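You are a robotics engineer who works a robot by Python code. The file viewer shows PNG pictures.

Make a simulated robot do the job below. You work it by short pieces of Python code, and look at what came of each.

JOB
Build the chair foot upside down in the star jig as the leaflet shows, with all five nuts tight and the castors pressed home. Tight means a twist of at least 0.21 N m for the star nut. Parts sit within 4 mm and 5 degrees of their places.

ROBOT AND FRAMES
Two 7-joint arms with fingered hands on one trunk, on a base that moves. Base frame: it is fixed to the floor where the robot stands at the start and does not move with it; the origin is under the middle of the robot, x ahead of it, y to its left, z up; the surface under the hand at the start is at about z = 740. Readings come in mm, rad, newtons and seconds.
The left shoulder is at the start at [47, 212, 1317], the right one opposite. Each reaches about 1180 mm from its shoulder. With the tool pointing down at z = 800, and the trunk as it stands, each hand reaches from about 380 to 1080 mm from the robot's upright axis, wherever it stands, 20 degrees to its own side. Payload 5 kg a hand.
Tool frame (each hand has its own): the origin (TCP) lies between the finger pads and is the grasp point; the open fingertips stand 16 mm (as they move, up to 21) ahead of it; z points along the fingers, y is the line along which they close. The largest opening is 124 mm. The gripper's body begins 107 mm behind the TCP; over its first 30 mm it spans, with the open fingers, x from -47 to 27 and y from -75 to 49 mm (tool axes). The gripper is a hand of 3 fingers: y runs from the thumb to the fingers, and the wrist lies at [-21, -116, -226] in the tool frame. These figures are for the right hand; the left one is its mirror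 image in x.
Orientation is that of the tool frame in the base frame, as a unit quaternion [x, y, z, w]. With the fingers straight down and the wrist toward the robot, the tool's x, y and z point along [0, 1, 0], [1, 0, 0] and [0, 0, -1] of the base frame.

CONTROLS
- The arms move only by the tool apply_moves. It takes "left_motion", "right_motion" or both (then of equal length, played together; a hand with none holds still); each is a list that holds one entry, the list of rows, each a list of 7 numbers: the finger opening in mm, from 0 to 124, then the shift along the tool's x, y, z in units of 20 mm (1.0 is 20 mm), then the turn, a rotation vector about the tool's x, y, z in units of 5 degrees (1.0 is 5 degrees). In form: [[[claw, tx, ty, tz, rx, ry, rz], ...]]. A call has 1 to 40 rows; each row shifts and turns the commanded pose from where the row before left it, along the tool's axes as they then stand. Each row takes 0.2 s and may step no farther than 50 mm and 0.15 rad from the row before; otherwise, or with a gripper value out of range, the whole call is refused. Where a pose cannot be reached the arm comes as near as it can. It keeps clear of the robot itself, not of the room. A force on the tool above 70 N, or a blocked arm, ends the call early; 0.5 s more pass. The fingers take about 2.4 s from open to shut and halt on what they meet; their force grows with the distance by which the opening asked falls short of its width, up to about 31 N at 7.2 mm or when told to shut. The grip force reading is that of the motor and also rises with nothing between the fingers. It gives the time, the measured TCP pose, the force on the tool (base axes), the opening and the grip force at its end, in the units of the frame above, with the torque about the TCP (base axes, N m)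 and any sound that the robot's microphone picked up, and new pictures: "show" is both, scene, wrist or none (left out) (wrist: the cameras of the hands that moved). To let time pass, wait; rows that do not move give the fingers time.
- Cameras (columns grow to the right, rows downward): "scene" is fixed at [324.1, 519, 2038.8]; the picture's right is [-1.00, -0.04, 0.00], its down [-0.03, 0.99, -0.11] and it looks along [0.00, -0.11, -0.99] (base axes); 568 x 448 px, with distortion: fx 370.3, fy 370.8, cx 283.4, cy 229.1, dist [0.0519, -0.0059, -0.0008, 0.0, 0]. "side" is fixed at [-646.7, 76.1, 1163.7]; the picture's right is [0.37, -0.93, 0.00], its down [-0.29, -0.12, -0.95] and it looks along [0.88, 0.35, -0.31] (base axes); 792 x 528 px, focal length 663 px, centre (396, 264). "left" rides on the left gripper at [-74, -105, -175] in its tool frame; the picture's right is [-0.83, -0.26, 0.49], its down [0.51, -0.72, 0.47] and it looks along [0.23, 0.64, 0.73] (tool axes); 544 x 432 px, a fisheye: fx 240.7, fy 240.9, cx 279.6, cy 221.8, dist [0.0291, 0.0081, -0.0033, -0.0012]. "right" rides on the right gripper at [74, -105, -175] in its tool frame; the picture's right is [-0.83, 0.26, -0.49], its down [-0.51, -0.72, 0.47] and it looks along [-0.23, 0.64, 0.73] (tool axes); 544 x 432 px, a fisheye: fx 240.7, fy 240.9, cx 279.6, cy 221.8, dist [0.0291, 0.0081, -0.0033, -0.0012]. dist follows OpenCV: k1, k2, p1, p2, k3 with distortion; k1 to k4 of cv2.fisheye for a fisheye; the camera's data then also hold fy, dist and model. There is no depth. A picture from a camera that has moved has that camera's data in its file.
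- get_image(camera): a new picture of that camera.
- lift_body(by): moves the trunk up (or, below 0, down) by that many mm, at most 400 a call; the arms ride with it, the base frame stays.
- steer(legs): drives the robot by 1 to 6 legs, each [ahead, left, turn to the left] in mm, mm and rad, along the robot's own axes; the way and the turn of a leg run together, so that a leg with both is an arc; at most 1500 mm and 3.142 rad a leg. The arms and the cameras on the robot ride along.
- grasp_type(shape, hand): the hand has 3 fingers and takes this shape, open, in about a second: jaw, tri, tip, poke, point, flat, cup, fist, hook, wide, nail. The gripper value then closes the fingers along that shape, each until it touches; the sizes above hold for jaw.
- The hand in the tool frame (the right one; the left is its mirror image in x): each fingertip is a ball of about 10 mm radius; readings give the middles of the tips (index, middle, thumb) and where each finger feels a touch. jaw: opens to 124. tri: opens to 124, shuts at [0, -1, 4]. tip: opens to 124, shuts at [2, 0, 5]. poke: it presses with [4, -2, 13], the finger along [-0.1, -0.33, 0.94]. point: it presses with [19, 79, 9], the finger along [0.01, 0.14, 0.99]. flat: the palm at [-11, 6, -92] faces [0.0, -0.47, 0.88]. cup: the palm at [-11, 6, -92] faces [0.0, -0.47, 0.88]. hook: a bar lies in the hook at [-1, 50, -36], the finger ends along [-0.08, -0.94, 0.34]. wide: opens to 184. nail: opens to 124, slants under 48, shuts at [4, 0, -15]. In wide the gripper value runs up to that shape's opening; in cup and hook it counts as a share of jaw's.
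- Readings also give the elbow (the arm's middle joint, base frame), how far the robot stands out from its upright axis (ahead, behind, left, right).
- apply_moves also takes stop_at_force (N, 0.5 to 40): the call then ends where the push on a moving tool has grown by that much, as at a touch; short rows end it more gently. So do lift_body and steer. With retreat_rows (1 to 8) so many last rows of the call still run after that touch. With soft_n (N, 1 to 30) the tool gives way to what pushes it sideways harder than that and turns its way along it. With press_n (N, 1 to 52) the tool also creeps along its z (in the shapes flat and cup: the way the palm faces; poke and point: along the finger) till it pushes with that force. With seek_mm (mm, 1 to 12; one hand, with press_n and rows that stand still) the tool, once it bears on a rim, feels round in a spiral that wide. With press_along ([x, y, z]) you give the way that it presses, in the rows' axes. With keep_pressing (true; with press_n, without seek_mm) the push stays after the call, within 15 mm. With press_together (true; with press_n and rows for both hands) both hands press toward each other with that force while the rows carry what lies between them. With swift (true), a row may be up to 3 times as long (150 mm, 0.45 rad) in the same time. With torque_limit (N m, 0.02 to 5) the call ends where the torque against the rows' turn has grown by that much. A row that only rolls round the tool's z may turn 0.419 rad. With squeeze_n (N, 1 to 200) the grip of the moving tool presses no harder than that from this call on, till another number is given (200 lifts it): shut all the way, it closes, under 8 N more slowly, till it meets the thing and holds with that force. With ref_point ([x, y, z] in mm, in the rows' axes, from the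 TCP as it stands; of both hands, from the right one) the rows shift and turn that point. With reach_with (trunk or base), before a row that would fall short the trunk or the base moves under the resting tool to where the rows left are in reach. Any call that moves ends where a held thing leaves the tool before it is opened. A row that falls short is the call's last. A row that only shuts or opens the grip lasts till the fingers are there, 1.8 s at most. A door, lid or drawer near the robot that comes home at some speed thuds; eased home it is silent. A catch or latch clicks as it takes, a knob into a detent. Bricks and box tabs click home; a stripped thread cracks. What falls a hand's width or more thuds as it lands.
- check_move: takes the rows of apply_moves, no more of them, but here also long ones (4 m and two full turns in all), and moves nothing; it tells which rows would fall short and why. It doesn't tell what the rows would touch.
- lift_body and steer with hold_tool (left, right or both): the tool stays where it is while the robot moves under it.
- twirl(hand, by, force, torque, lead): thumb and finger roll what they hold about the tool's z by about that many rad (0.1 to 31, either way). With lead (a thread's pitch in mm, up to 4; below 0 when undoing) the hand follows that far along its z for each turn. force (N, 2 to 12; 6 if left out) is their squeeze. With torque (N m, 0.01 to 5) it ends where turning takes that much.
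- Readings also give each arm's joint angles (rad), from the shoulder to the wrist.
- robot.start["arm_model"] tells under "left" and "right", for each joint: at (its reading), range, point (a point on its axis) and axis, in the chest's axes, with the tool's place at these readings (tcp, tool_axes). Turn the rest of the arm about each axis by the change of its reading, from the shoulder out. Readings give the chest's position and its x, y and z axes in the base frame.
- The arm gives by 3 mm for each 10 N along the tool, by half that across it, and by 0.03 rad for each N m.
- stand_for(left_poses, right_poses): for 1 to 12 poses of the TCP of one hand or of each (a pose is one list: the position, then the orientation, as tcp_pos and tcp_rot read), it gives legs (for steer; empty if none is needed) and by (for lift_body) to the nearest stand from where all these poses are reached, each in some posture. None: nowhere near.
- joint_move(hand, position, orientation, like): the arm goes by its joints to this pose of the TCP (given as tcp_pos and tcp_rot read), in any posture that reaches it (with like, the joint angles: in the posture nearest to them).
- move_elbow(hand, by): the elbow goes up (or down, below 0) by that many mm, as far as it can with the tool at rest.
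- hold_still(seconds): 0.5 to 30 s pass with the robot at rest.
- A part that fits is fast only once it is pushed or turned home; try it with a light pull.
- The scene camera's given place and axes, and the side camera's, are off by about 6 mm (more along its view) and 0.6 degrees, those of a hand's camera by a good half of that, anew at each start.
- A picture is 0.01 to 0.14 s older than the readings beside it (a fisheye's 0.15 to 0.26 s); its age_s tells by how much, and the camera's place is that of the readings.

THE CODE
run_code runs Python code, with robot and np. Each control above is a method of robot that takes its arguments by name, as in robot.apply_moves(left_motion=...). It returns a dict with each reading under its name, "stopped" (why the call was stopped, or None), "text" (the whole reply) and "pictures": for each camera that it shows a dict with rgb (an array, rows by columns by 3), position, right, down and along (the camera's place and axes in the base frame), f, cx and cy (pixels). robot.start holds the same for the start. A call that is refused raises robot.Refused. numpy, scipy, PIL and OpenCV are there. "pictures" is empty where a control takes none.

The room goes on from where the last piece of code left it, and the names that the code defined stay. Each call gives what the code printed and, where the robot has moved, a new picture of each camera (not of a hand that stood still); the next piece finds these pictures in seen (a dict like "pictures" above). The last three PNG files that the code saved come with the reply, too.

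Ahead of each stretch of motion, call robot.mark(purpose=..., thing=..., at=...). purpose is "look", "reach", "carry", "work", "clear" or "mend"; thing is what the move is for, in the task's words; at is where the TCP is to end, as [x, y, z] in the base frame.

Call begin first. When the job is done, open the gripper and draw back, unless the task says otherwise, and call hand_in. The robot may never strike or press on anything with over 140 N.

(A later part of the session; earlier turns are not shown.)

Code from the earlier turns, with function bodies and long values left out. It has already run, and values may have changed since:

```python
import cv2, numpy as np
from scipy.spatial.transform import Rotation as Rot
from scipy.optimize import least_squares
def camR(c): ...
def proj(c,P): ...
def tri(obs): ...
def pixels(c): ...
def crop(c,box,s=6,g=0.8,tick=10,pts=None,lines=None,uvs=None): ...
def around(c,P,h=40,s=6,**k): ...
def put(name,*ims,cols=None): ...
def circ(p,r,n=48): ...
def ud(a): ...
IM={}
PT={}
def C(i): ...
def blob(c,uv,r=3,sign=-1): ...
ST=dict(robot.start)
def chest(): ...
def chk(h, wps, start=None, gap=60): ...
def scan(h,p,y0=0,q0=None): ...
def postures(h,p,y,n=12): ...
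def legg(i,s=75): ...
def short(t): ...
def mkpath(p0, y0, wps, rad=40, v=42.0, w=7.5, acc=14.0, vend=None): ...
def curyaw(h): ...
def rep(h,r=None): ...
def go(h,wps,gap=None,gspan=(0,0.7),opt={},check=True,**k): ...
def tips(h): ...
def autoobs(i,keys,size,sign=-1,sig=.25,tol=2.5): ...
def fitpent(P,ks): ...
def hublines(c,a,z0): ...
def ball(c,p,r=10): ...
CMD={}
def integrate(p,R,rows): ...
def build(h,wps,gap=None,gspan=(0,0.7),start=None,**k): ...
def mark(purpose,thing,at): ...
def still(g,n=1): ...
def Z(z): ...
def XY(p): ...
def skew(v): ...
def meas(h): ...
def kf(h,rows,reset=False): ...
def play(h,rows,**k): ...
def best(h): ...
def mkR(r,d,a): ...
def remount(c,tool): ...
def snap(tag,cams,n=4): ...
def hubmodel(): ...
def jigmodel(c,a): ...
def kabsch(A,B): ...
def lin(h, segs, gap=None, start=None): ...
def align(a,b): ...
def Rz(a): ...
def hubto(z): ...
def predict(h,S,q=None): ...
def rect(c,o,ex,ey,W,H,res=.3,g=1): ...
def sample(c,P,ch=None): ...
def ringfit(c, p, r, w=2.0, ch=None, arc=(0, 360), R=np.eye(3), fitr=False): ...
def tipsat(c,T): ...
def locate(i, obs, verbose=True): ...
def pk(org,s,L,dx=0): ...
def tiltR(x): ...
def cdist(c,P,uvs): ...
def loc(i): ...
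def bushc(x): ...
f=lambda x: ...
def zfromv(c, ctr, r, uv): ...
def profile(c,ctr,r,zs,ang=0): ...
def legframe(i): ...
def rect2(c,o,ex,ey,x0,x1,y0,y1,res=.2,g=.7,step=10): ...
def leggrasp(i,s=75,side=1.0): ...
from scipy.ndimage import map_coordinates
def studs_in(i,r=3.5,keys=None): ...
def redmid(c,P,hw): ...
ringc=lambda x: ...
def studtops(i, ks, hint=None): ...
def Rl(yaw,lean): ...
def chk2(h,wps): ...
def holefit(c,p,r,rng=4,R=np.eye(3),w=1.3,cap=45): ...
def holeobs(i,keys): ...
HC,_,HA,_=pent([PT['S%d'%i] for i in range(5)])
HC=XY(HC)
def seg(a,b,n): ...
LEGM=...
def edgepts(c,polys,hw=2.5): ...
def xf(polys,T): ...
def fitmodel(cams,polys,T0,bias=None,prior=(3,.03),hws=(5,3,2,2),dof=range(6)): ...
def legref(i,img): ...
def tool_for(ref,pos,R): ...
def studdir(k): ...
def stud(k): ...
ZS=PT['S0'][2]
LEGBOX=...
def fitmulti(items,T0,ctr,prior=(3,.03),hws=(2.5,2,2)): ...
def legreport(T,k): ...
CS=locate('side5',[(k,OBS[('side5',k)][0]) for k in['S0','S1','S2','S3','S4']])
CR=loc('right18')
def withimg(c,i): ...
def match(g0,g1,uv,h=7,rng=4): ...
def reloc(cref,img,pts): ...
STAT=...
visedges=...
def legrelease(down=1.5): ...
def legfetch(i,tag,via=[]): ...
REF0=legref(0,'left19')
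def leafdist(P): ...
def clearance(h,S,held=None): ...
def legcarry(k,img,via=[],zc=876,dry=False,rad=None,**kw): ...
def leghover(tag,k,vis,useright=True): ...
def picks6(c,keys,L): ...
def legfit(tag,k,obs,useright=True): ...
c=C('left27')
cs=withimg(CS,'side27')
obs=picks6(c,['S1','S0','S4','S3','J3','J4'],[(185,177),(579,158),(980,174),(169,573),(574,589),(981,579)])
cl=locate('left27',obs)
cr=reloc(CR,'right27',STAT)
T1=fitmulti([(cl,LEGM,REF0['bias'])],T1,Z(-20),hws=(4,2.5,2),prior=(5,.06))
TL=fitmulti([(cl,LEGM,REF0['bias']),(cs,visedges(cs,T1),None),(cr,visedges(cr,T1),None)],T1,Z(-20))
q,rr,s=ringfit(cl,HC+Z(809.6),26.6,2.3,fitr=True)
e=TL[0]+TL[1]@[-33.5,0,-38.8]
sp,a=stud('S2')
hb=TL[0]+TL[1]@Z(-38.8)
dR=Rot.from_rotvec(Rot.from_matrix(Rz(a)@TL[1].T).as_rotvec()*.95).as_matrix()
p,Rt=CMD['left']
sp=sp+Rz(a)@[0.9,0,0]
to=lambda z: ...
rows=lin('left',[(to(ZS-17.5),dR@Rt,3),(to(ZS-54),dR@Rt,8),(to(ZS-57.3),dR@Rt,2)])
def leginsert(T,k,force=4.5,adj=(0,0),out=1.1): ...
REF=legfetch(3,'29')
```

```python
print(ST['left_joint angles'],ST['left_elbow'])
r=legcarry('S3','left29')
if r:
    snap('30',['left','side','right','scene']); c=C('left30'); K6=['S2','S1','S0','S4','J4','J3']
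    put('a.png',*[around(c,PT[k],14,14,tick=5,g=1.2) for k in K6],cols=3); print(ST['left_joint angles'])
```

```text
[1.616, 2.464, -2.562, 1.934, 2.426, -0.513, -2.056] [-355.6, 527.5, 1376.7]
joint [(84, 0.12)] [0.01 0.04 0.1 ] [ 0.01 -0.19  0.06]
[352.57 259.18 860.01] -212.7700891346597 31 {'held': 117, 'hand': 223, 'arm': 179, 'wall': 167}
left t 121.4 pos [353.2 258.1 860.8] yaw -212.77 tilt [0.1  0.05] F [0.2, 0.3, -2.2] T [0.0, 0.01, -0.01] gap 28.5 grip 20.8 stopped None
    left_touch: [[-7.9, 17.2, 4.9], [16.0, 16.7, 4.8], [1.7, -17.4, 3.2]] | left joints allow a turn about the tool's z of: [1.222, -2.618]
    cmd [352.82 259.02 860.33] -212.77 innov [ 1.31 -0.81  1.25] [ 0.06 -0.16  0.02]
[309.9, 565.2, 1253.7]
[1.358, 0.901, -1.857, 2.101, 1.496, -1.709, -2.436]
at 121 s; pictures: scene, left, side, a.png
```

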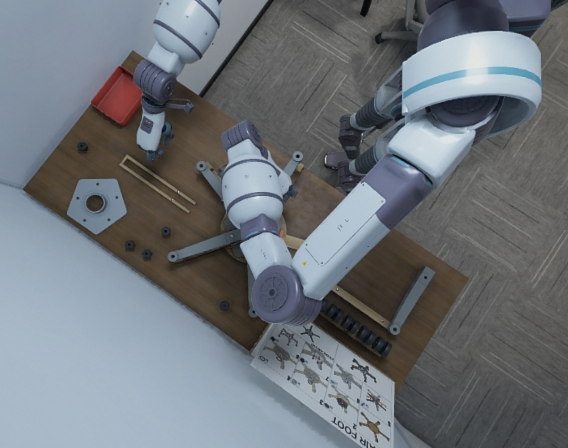

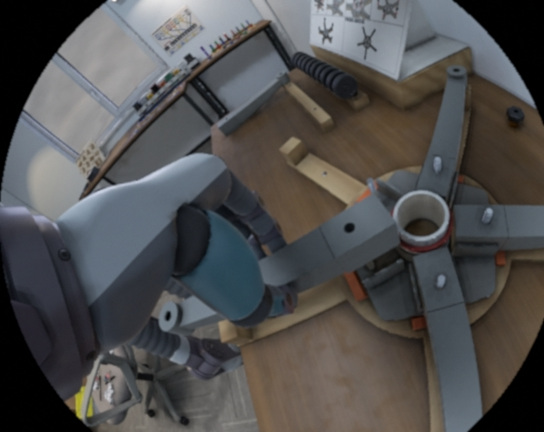

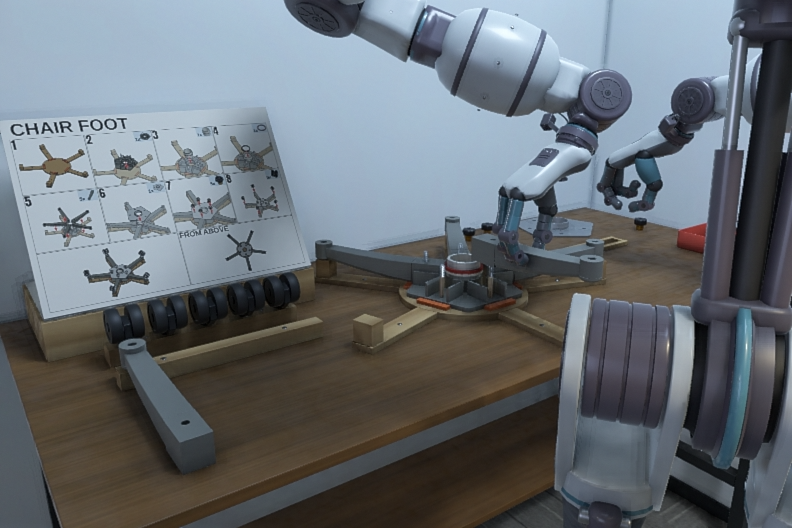

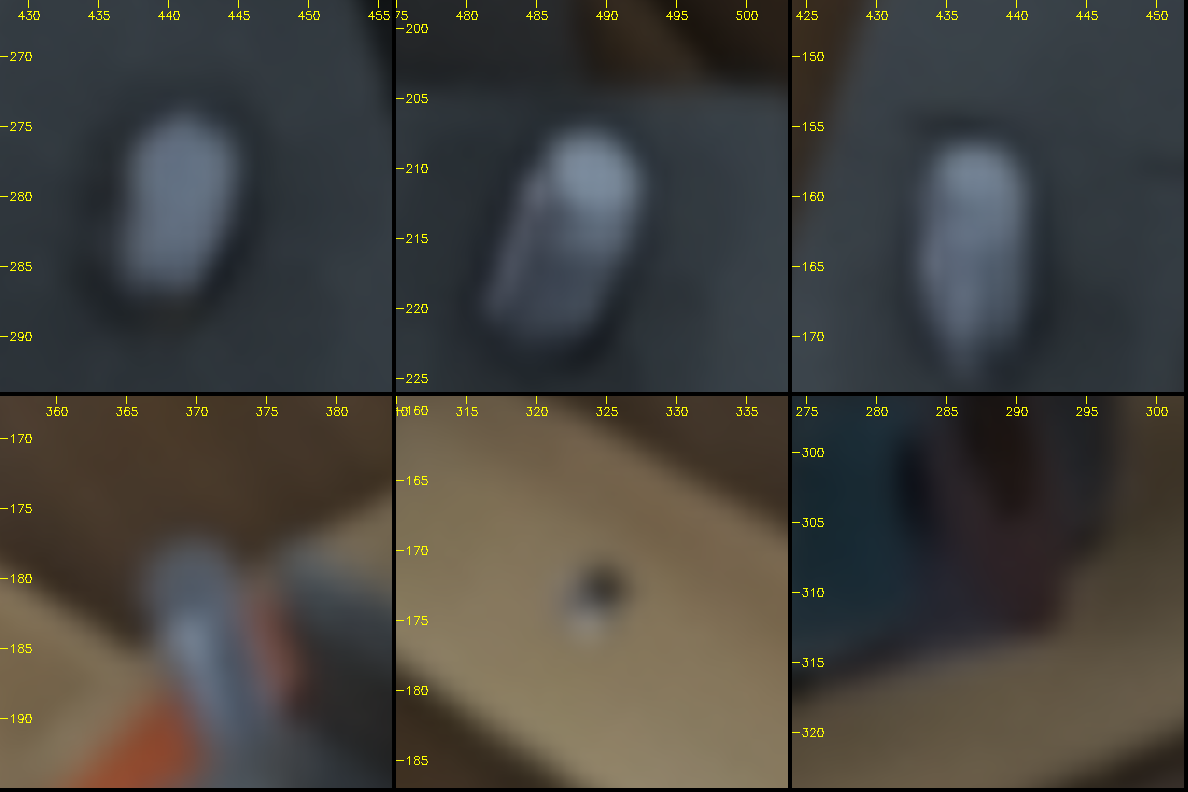

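```python
obs=picks6(c,K6,[(184,172),(591,172),(973,172),(187,580),(593,600),None])
sm=lambda c: cv2.GaussianBlur(pixels(c).mean(2),(0,0),.6)
def hubshift(pairs,pts,h=5):
    rows=[]
    for c0,c1 in pairs:
        g0,g1=sm(c0),sm(c1)
        for p in pts:
            uv=proj(c0,p)
            if not(8<uv[0]<g0.shape[1]-8 and 8<uv[1]<g0.shape[0]-8): continue
            d,s=match(g0,g1,uv,h=h,rng=3)
            if s>.88: rows.append((c1,p,uv+d))
    mv=lambda x,p: HC+Rz(x[2])@(p-HC)+[x[0],x[1],0]
    s=least_squares(lambda x: np.r_[np.concatenate([(proj(c,mv(x,p))-uv)/.15 for c,p,uv in rows]),x/2],np.zeros(3),loss='cauchy')
    print('hub shift',s.x,len(rows),np.median(np.abs(s.fun))*.15); return s.x
def hubpts():
    P=[PT['S%d'%i]-Z(4) for i in range(5)]+[HC+Z(809.6)+27*ud(a) for a in range(0,360,60)]
    for k in range(5):
        P+=[HC+104*ud(HA+72*k+36)+Z(757)]+[HC+88*ud(HA+72*k)+s*22*ud(HA+72*k+90)+Z(781) for s in(-1,1)]
    return P
cr29=reloc(CR,'right29',STAT[4:])
x=hubshift([(withimg(CS,'side18'),withimg(CS,'side29')),(CR,cr29)],hubpts())
cl=locate('left30',obs[:4]); print(proj(cl,PT['J4'])-obs[4][1])
```

```text
reloc right29 11 [0.15 0.53 0.46] [-0.06  0.09 -0.02] 0.07
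hub shift [-0.74  0.75 -0.18] 31 0.09764857557070172
left30 shift [0.83 0.9  0.  ] [-0.05  0.03  0.06] res 0.38
[-0.74 -1.27]
at 121 s; pictures: none, as the robot has not moved
```

```python
HC0,HA0=HC.copy(),HA; PTS0={k:PT[k].copy() for k in['S0','S1','S2','S3','S4']}; HP0=hubpts()
def sethub(x):
    global HC,HA
    HC=HC0+[x[0],x[1],0]; HA=HA0+x[2]
    for k in PTS0: PT[k]=stud(k)[0]+Z(ZS)
sethub(x); STAT=STAT[4:]
TL=legfit('30','S3',obs,useright=False)
cs=withimg(CS,'side30'); L=xf(LEGBOX,TL)+[[PT['S3'],PT['S3']-Z(50)]]
put('b.png',around(cs,TL[0]-Z(30),35,12,lines=L))
```

```text
left30 shift [ 0.55  0.41 -0.11] [ 0.07 -0.03  0.1 ] res 0.5
joint [(82, 0.12)] [-1.11  0.26  0.74] [-0.87 -1.33 -0.12]
hole bottom - stud top [ 1.48 -1.87  7.25] along/across [0.79 2.25 7.25] rot err [ 1.74 -0.1  -0.08]
joint [(47, 0.13)] [-0.66  0.45 -0.77] [-0.13  0.46 -0.23]
hole bottom - stud top [ 0.66 -1.46  6.48] along/across [0.88 1.34 6.48] rot err [ 1.42 -0.46 -0.31]
joint [(81, 0.13), (46, 0.13)] [-0.41  0.23 -0.79] [-0.19  0.19  0.15]
hole bottom - stud top [ 1.01 -1.7   6.46] along/across [0.9  1.76 6.46] rot err [ 1.68 -0.36  0.07]
at 121 s; pictures: b.png
```

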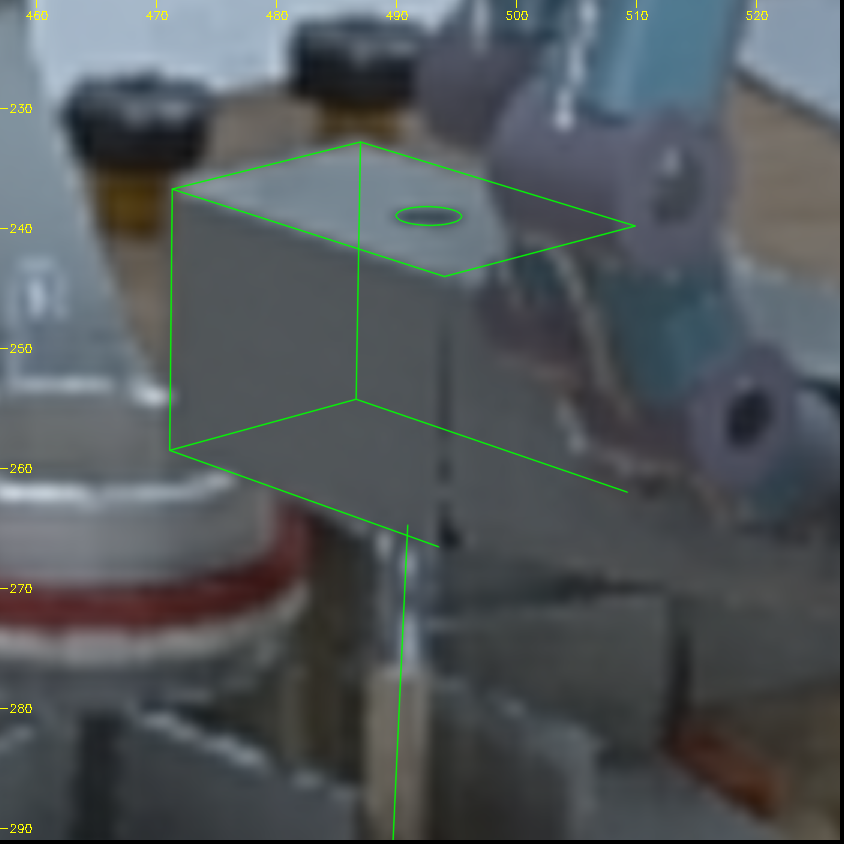

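```python
d=leginsert(TL,'S3')
snap('31',['left','side','scene'],3)
put('a.png',crop(C('left31'),(120,120,520,400),3,tick=20),crop(C('side31'),(420,200,620,320),4))
```

```text
left t 123.1 pos [352.5 258.6 848.9] yaw -212.76 tilt [-1.07  1.24] F [0.4, 0.1, -1.4] T [-0.02, 0.02, -0.01] gap 28.4 grip 20.0 stopped stopped in row 6 (left hand): the force on the tool changed by as much as was asked; the commanded pose now lies on the row's line, as far along as the tool got
    left_touch: [[-7.5, 17.0, 4.1], [16.1, 17.7, 4.2], [0.3, -17.0, 3.2]] | left joints allow a turn about the tool's z of: [1.222, -2.618] | stopped in row 6 (left hand): the force on the tool changed by as much as was asked; the commanded pose now lies on the row's line, as far along as the tool got
    cmd [352.62 259.41 849.41] -212.76 innov [ 0.41  0.   53.26] [ 0.01 -0.14  0.11]
leg bottom under stud top -4.038090760994692 [314.5, 558.1, 1249.4]
at 123 s; pictures: scene, left, side
```

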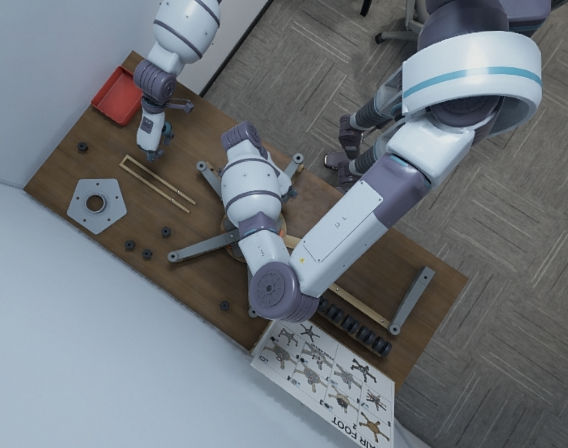

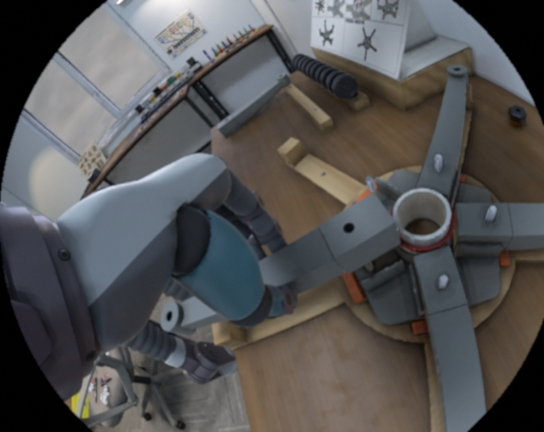

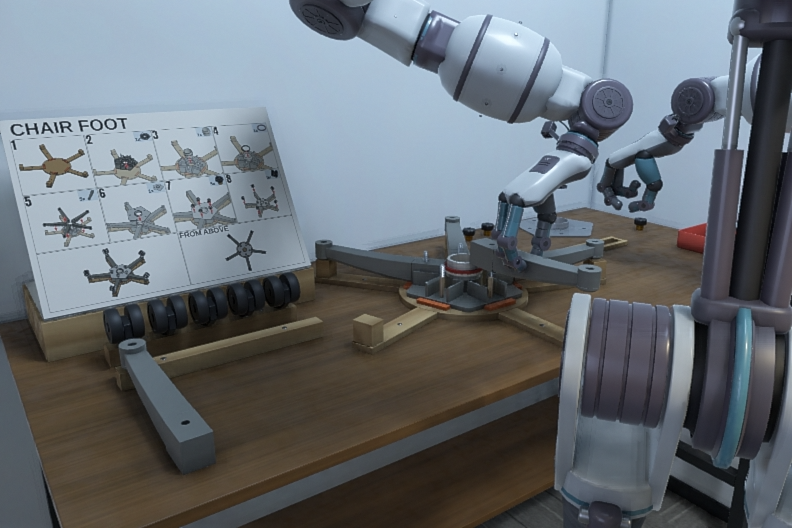

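```python
snap('31',['left','side','right'],5); c=C('left31')
t,M=REF['cam']; T0=(c['position']+camR(c)@t,camR(c)@M)
T0=(T0[0]+Z(3),T0[1]@Rot.from_euler('y',2,degrees=True).as_matrix())
T1=fitmulti([(c,LEGM,REF0['bias'])],T0,Z(-20),hws=(6,4,2.5,2),prior=(5,.06)); legreport(T1,'S3')
put('a.png',*[around(c,PT[k],14,14,tick=5,g=.9) for k in K6],cols=3)
cs=withimg(CS,'side31'); cr=reloc(CR,'right31',STAT); L=xf(LEGBOX,T1)+[[PT['S3']+[4,-1.5,0]*np.array([0,0,0]),PT['S3']-Z(50)]]
put('b.png',around(cs,T1[0]-Z(30),35,12,lines=L,g=.6),crop(cr,(0,60,130,220),6,lines=L,g=.6))
put('c.png',crop(c,(310,160,470,320),8,g=.55,lines=[circ(PT['S3']-Z(58),4),circ(PT['S3']-Z(40),4)]))
```

```text
joint [(83, 0.14)] [-0.93 -0.9  -0.93] [-1.93 -1.23 -0.51]
hole bottom - stud top [ 0.35 -0.19 -0.95] along/across [-0.03  0.4  -0.95] rot err [ 0.63  1.41 -0.36]
reloc right31 10 [-0.32  0.3   1.31] [-0.    0.17 -0.02] 0.07
at 123 s; pictures: a.png, b.png, c.png
```

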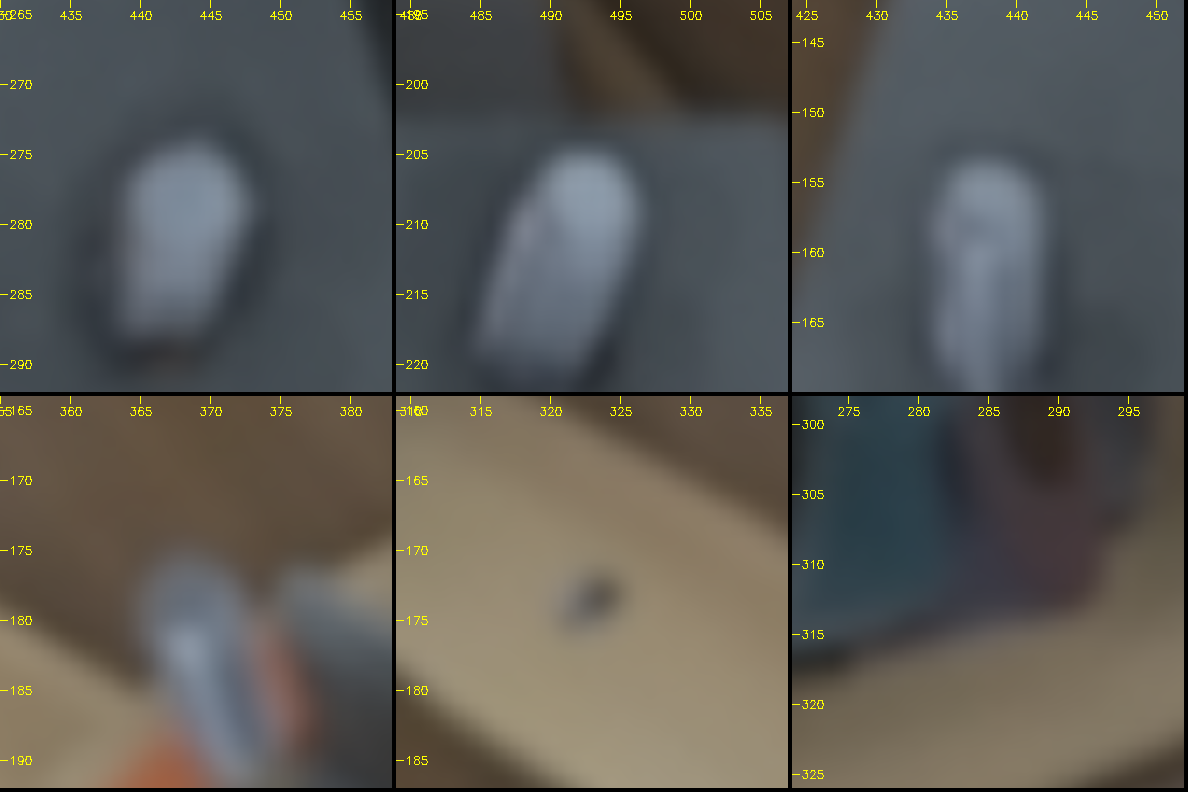

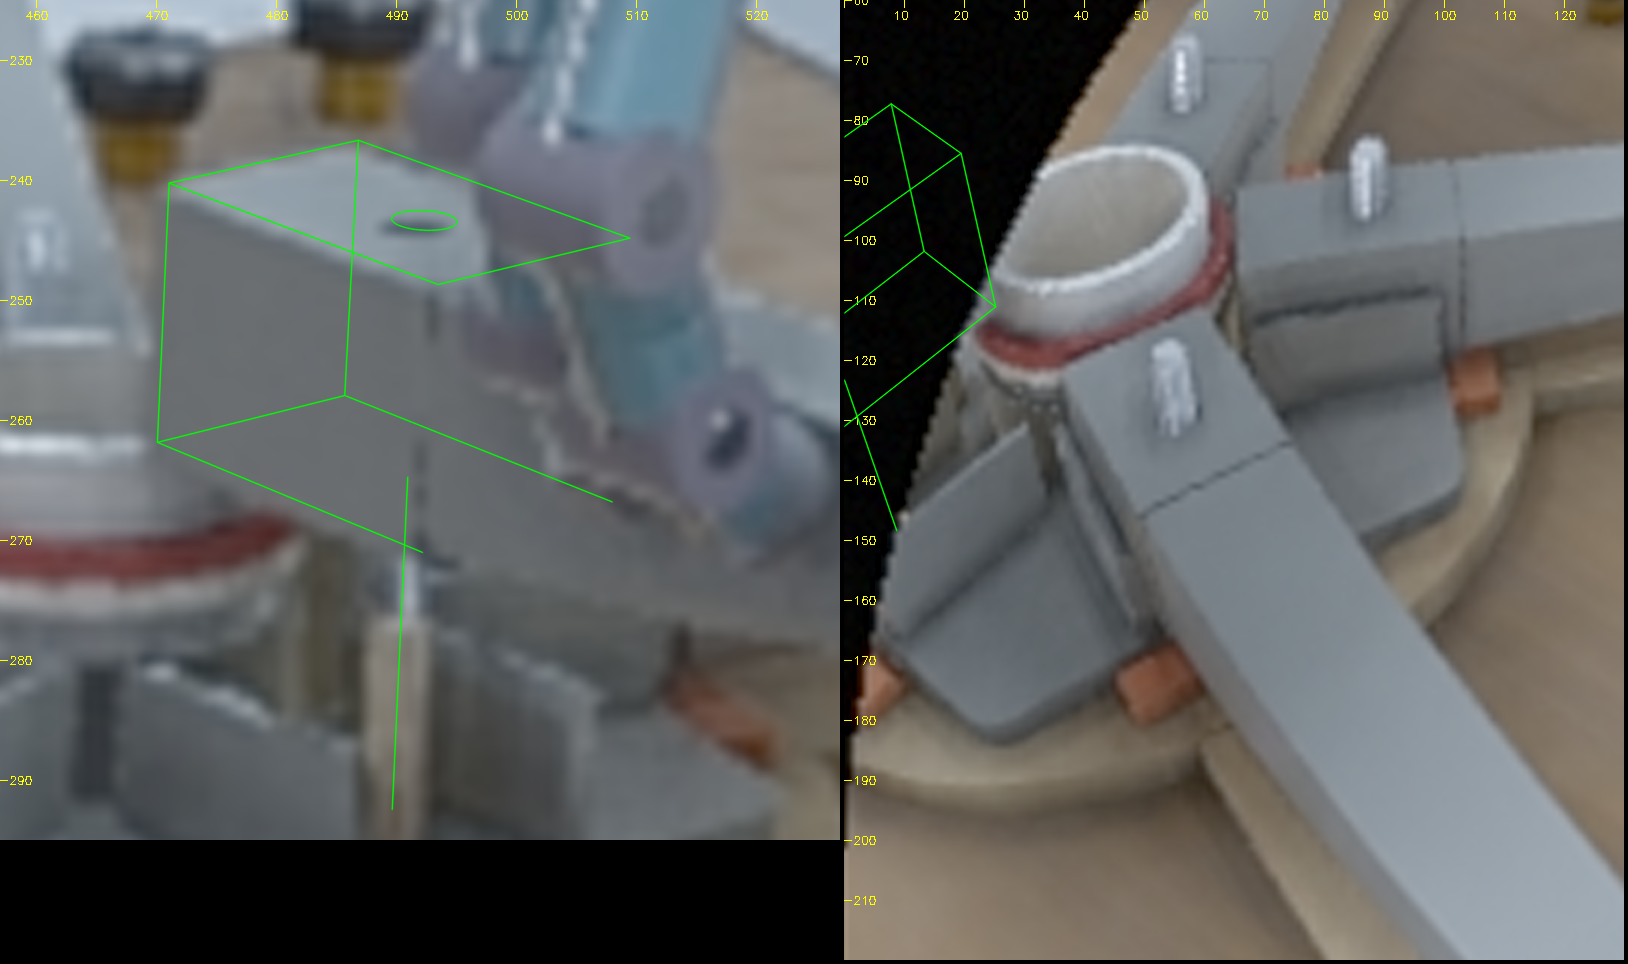

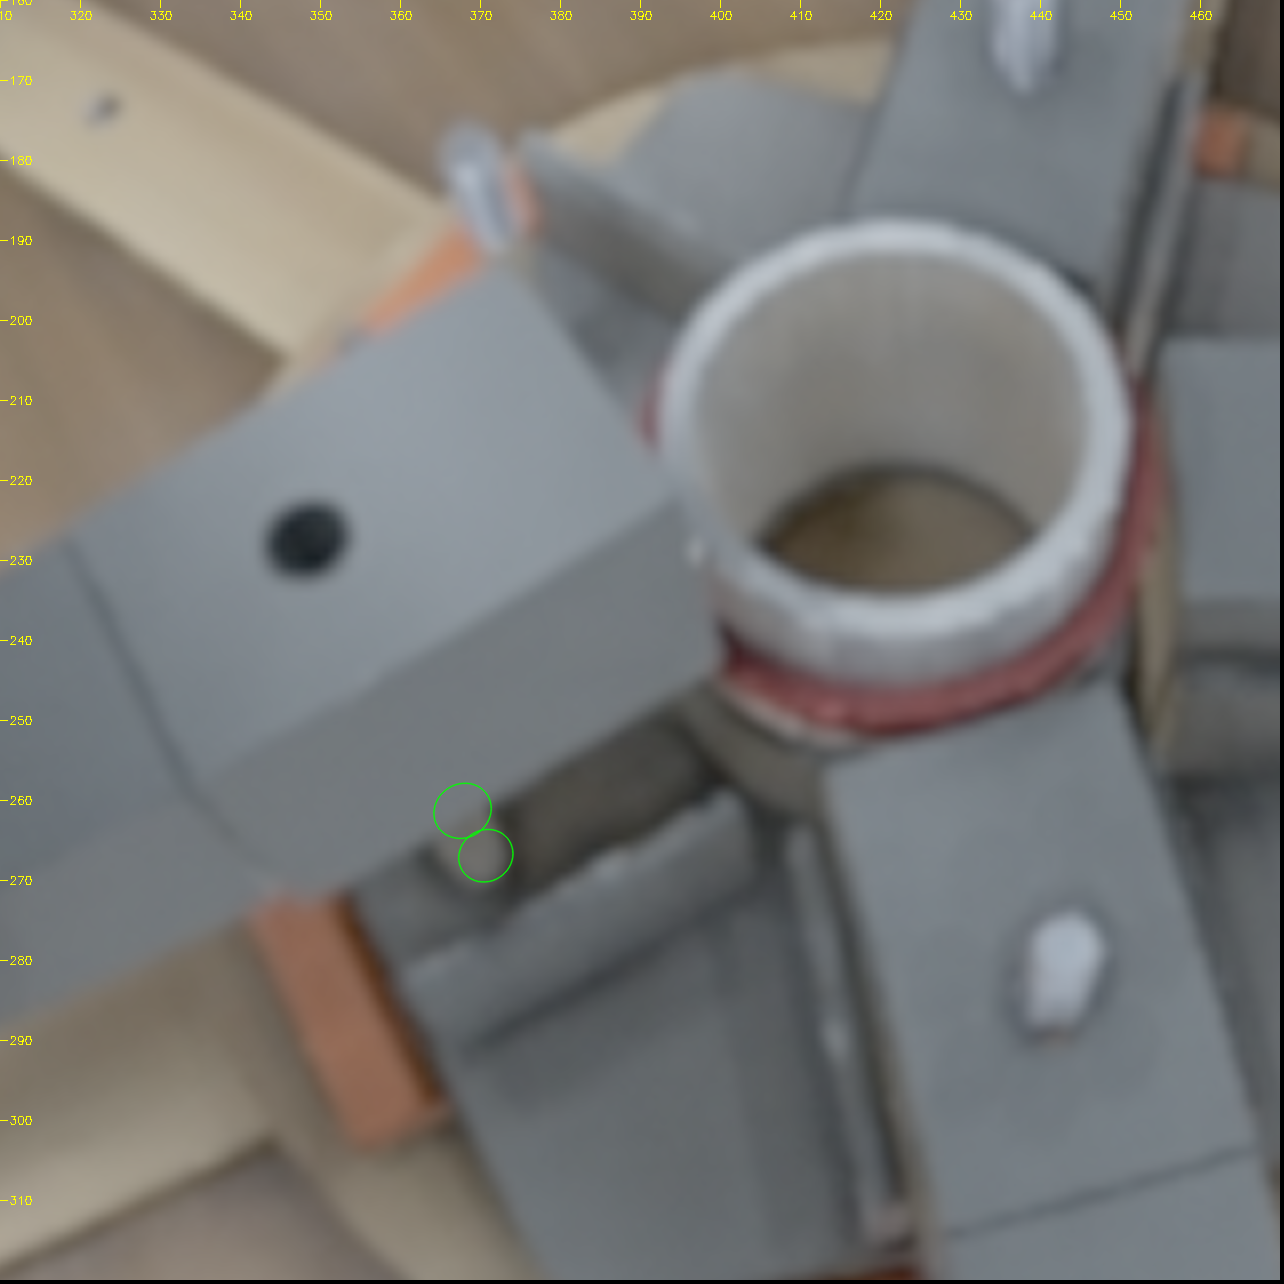

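```python
obs=picks6(c,K6,[(193,194),(586,196),(985,191),(188,598),(591,603),None])
cl=locate('left31',obs)
T2=fitmulti([(cl,LEGM,REF0['bias'])],T1,Z(-20),hws=(3,2.5,2),prior=(5,.06)); legreport(T2,'S3')
legreport(fitmulti([(cs,visedges(cs,T2),None)],T2,Z(-20),prior=(1.5,.01)),'S3')
TL=fitmulti([(cl,LEGM,REF0['bias']),(cs,visedges(cs,T2),None)],T2,Z(-20)); legreport(TL,'S3')
# the stud's shaft in the side view
for z in(775,780,785,790):
    uv=proj(cs,XY(PT['S3'])+Z(z)); o=np.arange(-6,6.1,.5); print(z,uv,map_coordinates(pixels(cs).mean(2),[uv[1]+0*o,uv[0]+o],order=1).astype(int))
```

```text
left31 shift [ 0.32 -0.12  0.43] [0.09 0.04 0.1 ] res 0.52
joint [(83, 0.13)] [-0.07  0.56 -0.33] [-0.01  0.01 -0.15]
hole bottom - stud top [ 0.28  0.37 -1.28] along/across [-0.46  0.04 -1.28] rot err [ 0.63  1.39 -0.5 ]
joint [(48, 0.21)] [-3.55  0.2   0.1 ] [ 0.44  0.17 -0.04]
hole bottom - stud top [-3.33  0.71 -1.18] along/across [ 1.18 -3.19 -1.18] rot err [ 0.25  1.67 -0.55]
joint [(82, 0.13), (49, 0.25)] [-0.35  0.26 -0.69] [-0.18  0.12  0.14]
hole bottom - stud top [-0.11  0.57 -1.98] along/across [-0.42 -0.4  -1.98] rot err [ 0.63  1.17 -0.36]
775 [489.9  287.01] [51 58 66 67 67 62 56 62 72 72 70 69 68 69 71 64 54 41 27 24 22 24 27 27 27]
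780 [490.03 284.25] [33 35 36 31 27 29 33 51 68 72 75 74 73 70 67 62 57 43 29 28 26 29 31 32 33]
785 [490.16 281.49] [29 29 28 25 24 28 38 59 75 78 80 78 76 73 72 73 68 50 36 31 29 33 36 39 41]
790 [490.29 278.72] [31 31 29 26 26 30 41 59 70 75 78 78 76 73 74 79 72 56 49 47 48 51 52 51 48]
at 123 s; pictures: none, as the robot has not moved
```

```python
def shaft(c,p,zs):
    d=XY(p-c['position']); d/=np.linalg.norm(d); n=np.array([-d[1],d[0],0]); o=np.arange(-8,8.1,.25)
    v=np.mean([np.stack([sample(c,XY(p)+Z(z)+o[:,None]*n,ch) for ch in np.eye(3)],-1) for z in zs],0)
    g=np.linalg.norm(v[4:]-v[:-4],axis=1); oo=o[2:-2]; a=oo[oo<-2][g[oo<-2].argmax()]; b=oo[oo>2][g[oo>2].argmax()]
    print('shaft edges',a,b,'mid',(a+b)/2,'n',n); return n,(a+b)/2
n,m=shaft(cl,PT['S3'],[762,765,768,771]); print(Rz(stud('S3')[1]).T@n)
c30=locate('left30',picks6(C('left30'),K6,[(184,172),(591,172),(973,172),(187,580),(593,600),None])); shaft(c30,PT['S3'],[762,765,768,771])
def rectstud(c,p):
    d=XY(p-c['position']); d/=np.linalg.norm(d); n=np.array([-d[1],d[0],0])
    return rect2(c,XY(p),n,Z(1),-16,16,745,800,.08,g=.5,step=4)
put('a.png',rectstud(cl,PT['S3']),rectstud(c30,PT['S3']),rectstud(cs,PT['S3']))
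```

```text
shaft edges -3.5 5.0 mid 0.75 n [-0.56 -0.83  0.  ]
[ 1.   -0.03  0.  ]
left30 shift [ 0.69  1.2  -0.22] [ 0.09 -0.03  0.17] res 0.91
shaft edges -3.25 4.75 mid 0.75 n [-0.55 -0.83  0.  ]
at 123 s; pictures: a.png
```

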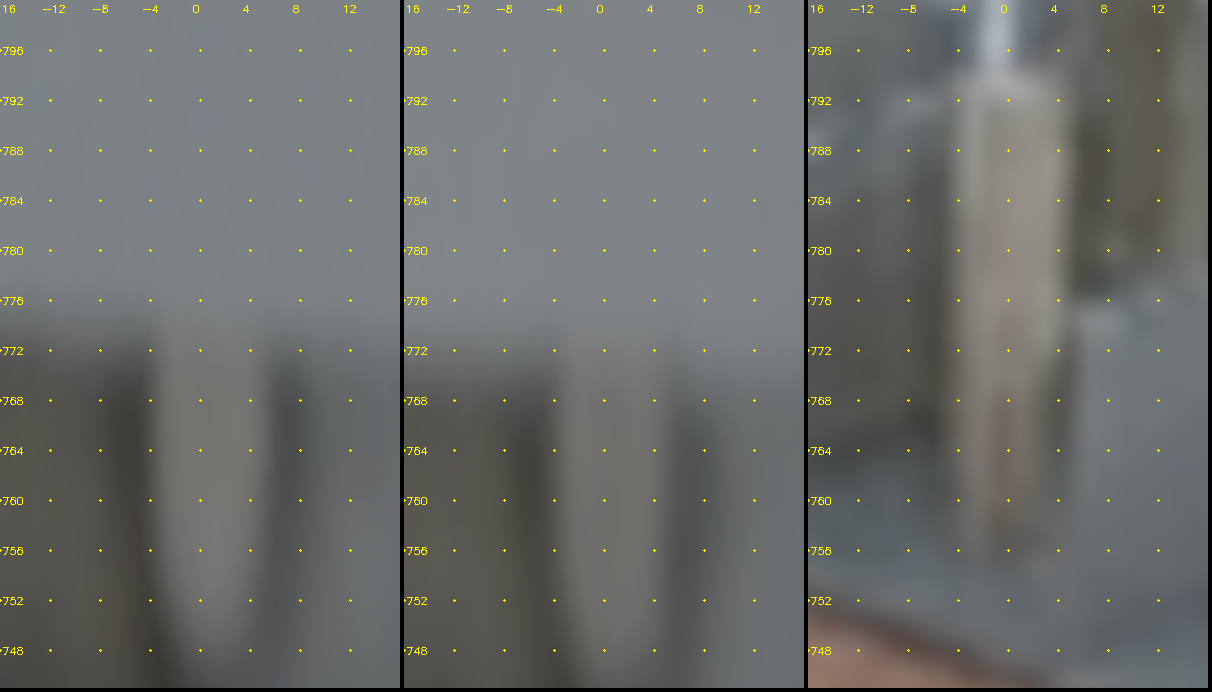

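```python
sp,a=stud('S3'); hb=T2[0]+T2[1]@Z(-38.8); dR=Rz(a)@T2[1].T; p,Rt=CMD['left']; sp=sp+Rz(a)@[0.9,0.3,0]
to=lambda z,o=0: sp+o*ud(a)+Z(z)+dR@(p-hb)
mark('mend','leg',to(ZS-58))
rows=lin('left',[(p+Z(2.5),Rt,1),(to(ZS+2),dR@Rt,2),(to(ZS-5),dR@Rt,3),(to(ZS-14,.6),dR@Rt,2),(to(ZS-54,.4),dR@Rt,8),(to(ZS-57.3,.2),dR@Rt,2)])
r=play('left',rows,stop_at_force=4.5)
print('depth',meas('left')[0][2]-to(ZS)[2])
```

```text
left t 127.2 pos [353.  257.1 797.1] yaw -212.38 tilt [-2.63  0.51] F [0.2, 1.4, 0.4] T [-0.04, 0.02, 0.01] gap 28.4 grip 20.0 stopped stopped in row 18 (left hand): the force on the tool changed by as much as was asked; the commanded pose now lies on the row's line, as far along as the tool got
    left_touch: [[-7.8, 16.9, 5.3], [16.6, 17.2, 5.3], [1.2, -17.1, 4.4]] | left joints allow a turn about the tool's z of: [1.222, -2.443] | stopped in row 18 (left hand): the force on the tool changed by as much as was asked; the commanded pose now lies on the row's line, as far along as the tool got
    cmd [353.37 257.77 797.3 ] -212.38 innov [-0.   -0.37  2.11] [ 0.21  0.18 -0.05]
depth -55.191066198165004
at 127 s; pictures: scene, left, side
```

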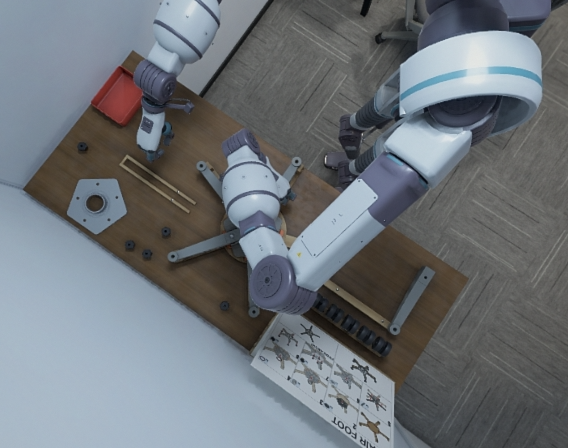

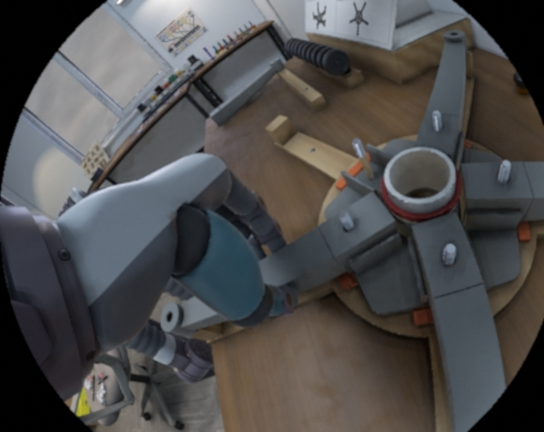

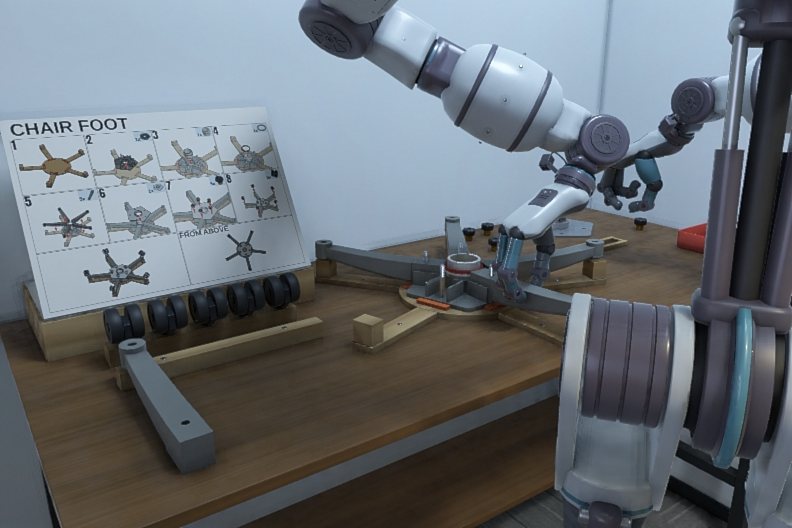

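```python
snap('32',['left','side','scene'],4)
for k,r_ in(('L4h',4.5),('L4c',5.5)):
    ob=[]
    for cam,rad in(('side',5),('scene',2.6)):
        c=C(cam+'32'); g=holefit(c,PT[k],r_,rng=12,w=3)[0]; ob.append((c,blob(c,proj(c,g),rad) if cam=='scene' or k=='L4h' else proj(c,g)))
    q,e=tri(ob); print(k,q,q-PT[k],e); PT[k+'new']=q
PT['L4h']=XY(PT.pop('L4hnew'))+Z(PT['L4h'][2]); PT['L4c']=XY(PT.pop('L4cnew'))+Z(PT['L4c'][2])
G,yaw=leggrasp(4,side=0); print(G,yaw)
p=CMD['left'][0]; qq=HC+145*ud(165.6)
tail=[(G+Z(850),yaw,0),(G+Z(778),yaw,0),(G+Z(850),yaw,0),(np.array([200,500,860]),10,0),(np.array([285,470,865]),50,0),(qq+Z(862),75.6,0),(qq+Z(797),75.6,0)]
a0=np.r_[XY(p)+Z(855),-212.4]; a1=np.r_[G+Z(850),yaw]
print('direct',chk2('left',[((a0+(a1-a0)*t)[:3],(a0+(a1-a0)*t)[3],0) for t in(0,.25,.5,.75)]+tail))
print('turn first',chk2('left',[(a0[:3],-212.4,0),(np.array([340,340,860]),-150,0),(np.array([290,430,860]),-90,0),(np.array([180,500,860]),-40,0)]+tail))
```

```text
L4h [-154.23  521.15  777.84] [-3.61  2.4   0.03] [array([-0.2, -0. ]), array([-0., -0.])]
L4c [-46.8  691.   795.18] [-5.88  3.86  0.17] [array([-0.2, -0. ]), array([-0. , -0.1])]
[-114.14  584.54    0.  ] -32.3128745935797
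direct left hand would fall short: row 9, 10, 11 (row 9: joint 5 at its end (1 is at the shoulder); short by 52.0 mm and 0.401 rad; another posture of the arm reaches the last pose; with reach_with the robot looks for a place from which 
turn first left hand would fall short: row 9, 10, 11 (row 9: joint 5 at its end (1 is at the shoulder); short by 50.0 mm and 0.401 rad; another posture of the arm reaches the last pose; with reach_with the robot looks for a place from which
at 127 s; pictures: scene, side
```

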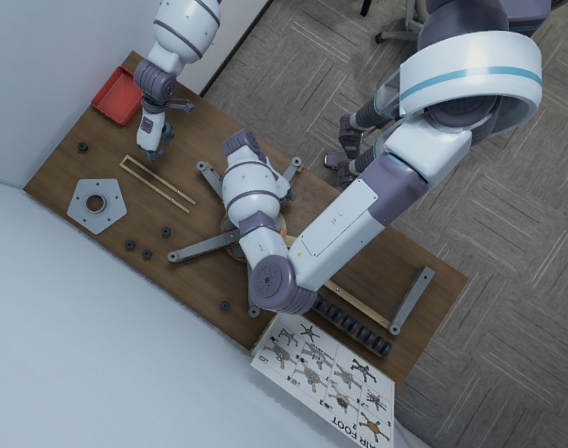

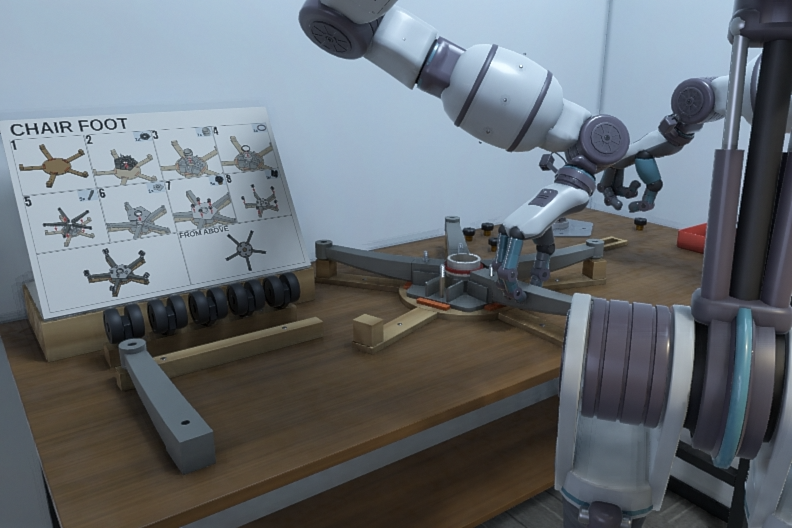

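```python
print(ST['left_joint angles'])
A=lambda *v: np.array(v,float)
routes={'a':[(A(380,340,865),-150,0),(A(380,420,865),-80,0),(A(300,480,865),-20,0),(A(100,540,860),-25,0)],
 'b':[(A(400,330,865),-150,0),(A(430,420,865),-80,0),(A(380,490,865),-10,0),(A(100,540,860),-15,0)],
 'c':[(A(360,340,865),-140,0),(A(330,430,865),-70,0),(A(260,480,865),0,0),(A(80,540,860),-10,0)],
 'd':[(A(360,340,865),-140,0),(A(330,430,865),-70,0),(A(290,470,865),20,0),(A(80,540,860),-10,0)]}
for k,v in routes.items(): print(k,chk2('left',[(a0[:3],-212.4,0)]+v+tail))
tail2=[(G+Z(850),yaw,0),(G+Z(778),yaw,0),(G+Z(850),yaw,0),(A(100,520,860),-20,0),(A(260,490,860),10,0),(A(290,460,865),50,0),(qq+Z(862),75.6,0),(qq+Z(797),75.6,0)]
print('direct2',chk2('left',[((a0+(a1-a0)*t)[:3],(a0+(a1-a0)*t)[3],0) for t in(0,.25,.5,.75)]+tail2))
print('flip',chk2('left',[(a0[:3],-212.4,0),(A(260,480,860),-212,0),(A(80,570,860),-212,0),(G+Z(850),yaw-180,0),(G+Z(778),yaw-180,0),(G+Z(860),yaw-180,0),(A(100,520,865),-160,0),(qq+Z(865),-104.4,0),(qq+Z(797),-104.4,0)]))
```

```text
[1.281, 0.84, -1.887, 1.969, 1.468, -1.662, -2.489]
a every row is in reach
b every row is in reach
c every row is in reach
d every row is in reach
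direct2 left hand would fall short: row 10, 11, 12 (row 10: joint 2, 5 at its end (1 is at the shoulder); short by 19.0 mm and 0.297 rad; another posture of the arm reaches the last pose; with reach_with the robot looks for a place from w
flip every row is in reach
at 127 s; pictures: scene, side
```

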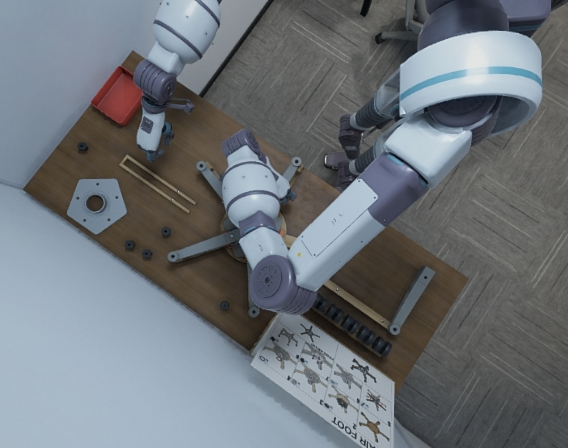

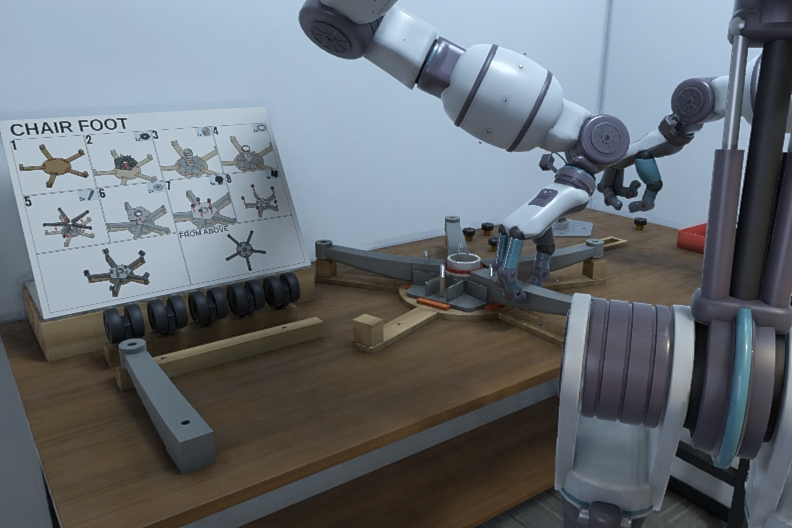

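```python
legrelease(1.0)
p=CMD['left'][0]; y0=curyaw('left'); print(y0)
mark('reach','leg',G+Z(777))
wps=[(XY(p)+Z(862),y0),(A(370,340,865),-145),(A(355,425,865),-75),(A(280,485,865),-10),(G+Z(850),yaw),(G+Z(800),yaw)]
rows,S=build('left',wps,gap=50,v=46,w=8,acc=12,rad=[30,70,70,70,25]); print(len(rows),clearance('left',S))
r=go('left',wps,gap=50,v=46,w=8,acc=12,rad=[30,70,70,70,25]); print(ST['left_joint angles'],ST['left_elbow'])
print(chk2('left',tail[1:]))
snap('33h',['left','side','right','scene'],4); c=C('left33h')
for k in['L4h','L4c']: print(holefit(c,PT[k],5.5 if k.endswith('c') else 4.5,rng=6)[0]-PT[k])
```

```text
left t 128.7 pos [354.3 257.8 797.3] yaw -212.22 tilt [-2.59  0.66] F [-0.2, 0.2, 0.7] T [0.0, 0.02, -0.01] gap 40.9 grip 0.0 stopped None
    left joints allow a turn about the tool's z of: [1.222, -2.443]
    cmd [353.57 257.81 796.6 ] -212.22 innov [0.4  0.08 0.59] [0.15 0.07 0.05]
-212.2208429504729
40 {'hand': 137, 'arm': 111, 'wall': 160}
left t 137.9 pos [-113.7  589.3  799.4] yaw -32.36 tilt [ 0.16 -0.05] F [-0.4, -0.3, -0.5] T [0.01, 0.02, -0.01] gap 48.6 grip 0.0 stopped None
    left joints allow a turn about the tool's z of: [3.316, -0.349]
    cmd [-113.56  587.08  799.44] -32.36 innov [ 0.33  5.23 -0.7 ] [-0.08 -0.12 -0.12]
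[1.433, 2.381, -2.56, 1.847, -0.255, 0.574, 0.675] [-321.4, 553.7, 1434.8]
every row is in reach
[ 2.77 -0.62  0.  ]
[ 2.8  -0.42  0.  ]
at 138 s; pictures: scene, left, side
```

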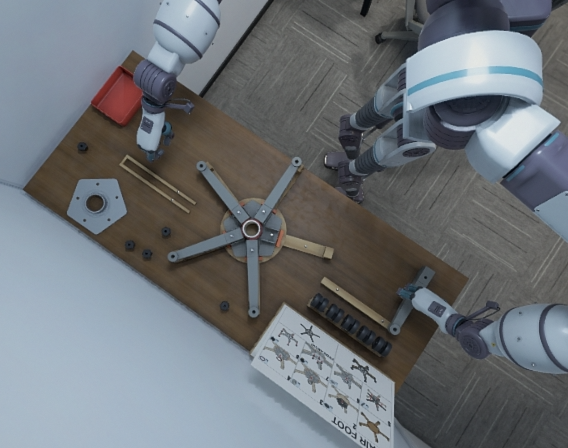

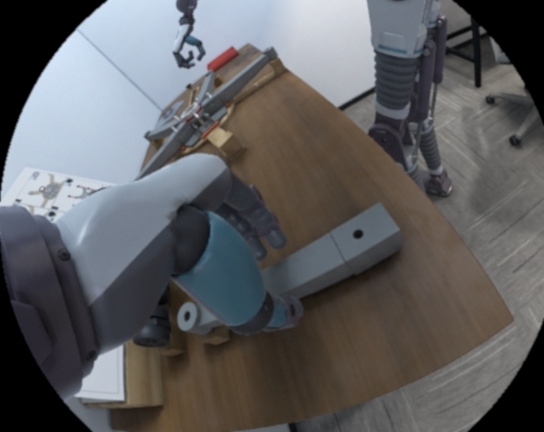

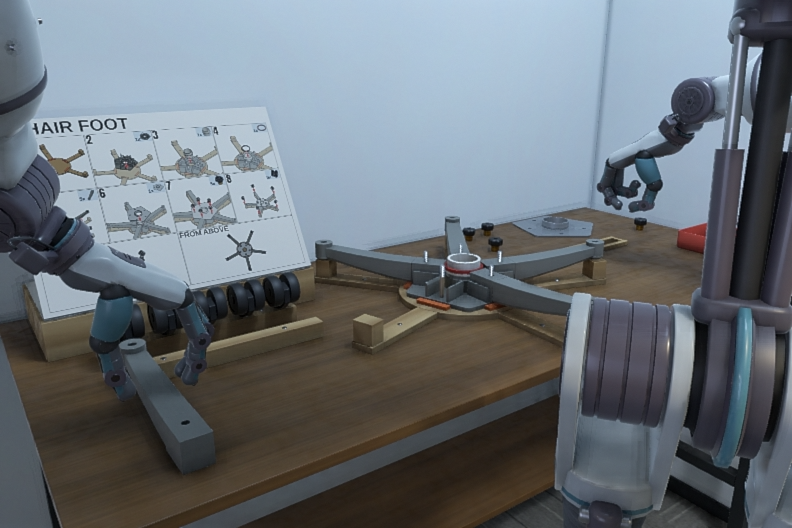

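```python
d=G+A(2.8,-.5,0)-XY(IM['left33h']['tool'][0]); print(d)
mark('reach','leg',G+Z(777))
rows,S=build('left',[(XY(CMD['left'][0])+d*.8+Z(777),yaw)],v=14,acc=8)
r=play('left',rows+still(0,1),squeeze_n=22); print(ST['left_fingertips'])
snap('33',['left']); REF=legref(4,'left33'); print(REF['tool'][0])
assert ST['left_finger_gap']>24
VIA=[(A(200,505,866),10),(A(285,470,866),50)]
r=legcarry('S4','left33',via=VIA,zc=866,dry=True)
```

```text
[ 2.34 -4.38  0.  ]
left t 141.0 pos [-112.3  582.6  775.9] yaw -32.51 tilt [-0.25 -0.27] F [0.9, 0.5, 0.0] T [-0.01, -0.02, -0.02] gap 27.4 grip 21.5 stopped None
    left_touch: [[-8.8, 15.2, 4.9], [15.3, 14.6, 4.6], [-0.5, -18.4, 3.0]] | left joints allow a turn about the tool's z of: [3.491, -0.175]
    cmd [-111.72  583.51  776.42] -32.51 innov [-0.26 -0.38 -1.76] [-0.28  0.23 -0.15]
[[-9.0, 21.7, 5.3], [16.5, 22.2, 4.7], [-0.6, -26.4, 2.6]]
fit n 84 med 0.31 d [2.05 1.17 0.  ] [ 0.    0.   -0.49]
[-73.18  -1.85  -1.67]
joint [(85, 0.13)] [-0.61  0.44  0.87] [0.33 0.64 0.04]
[291.86 418.36 858.36] 75.95764317281149 24 {'held': 66, 'hand': 116, 'arm': 215, 'wall': 181}
every row is in reach
left fingertips at the last pose, as now bent (base frame): [[305.0, 436.0, 853.0], [281.0, 442.0, 853.0], [285.0, 391.0, 855.0]]
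at 141 s; pictures: scene, left, side
```

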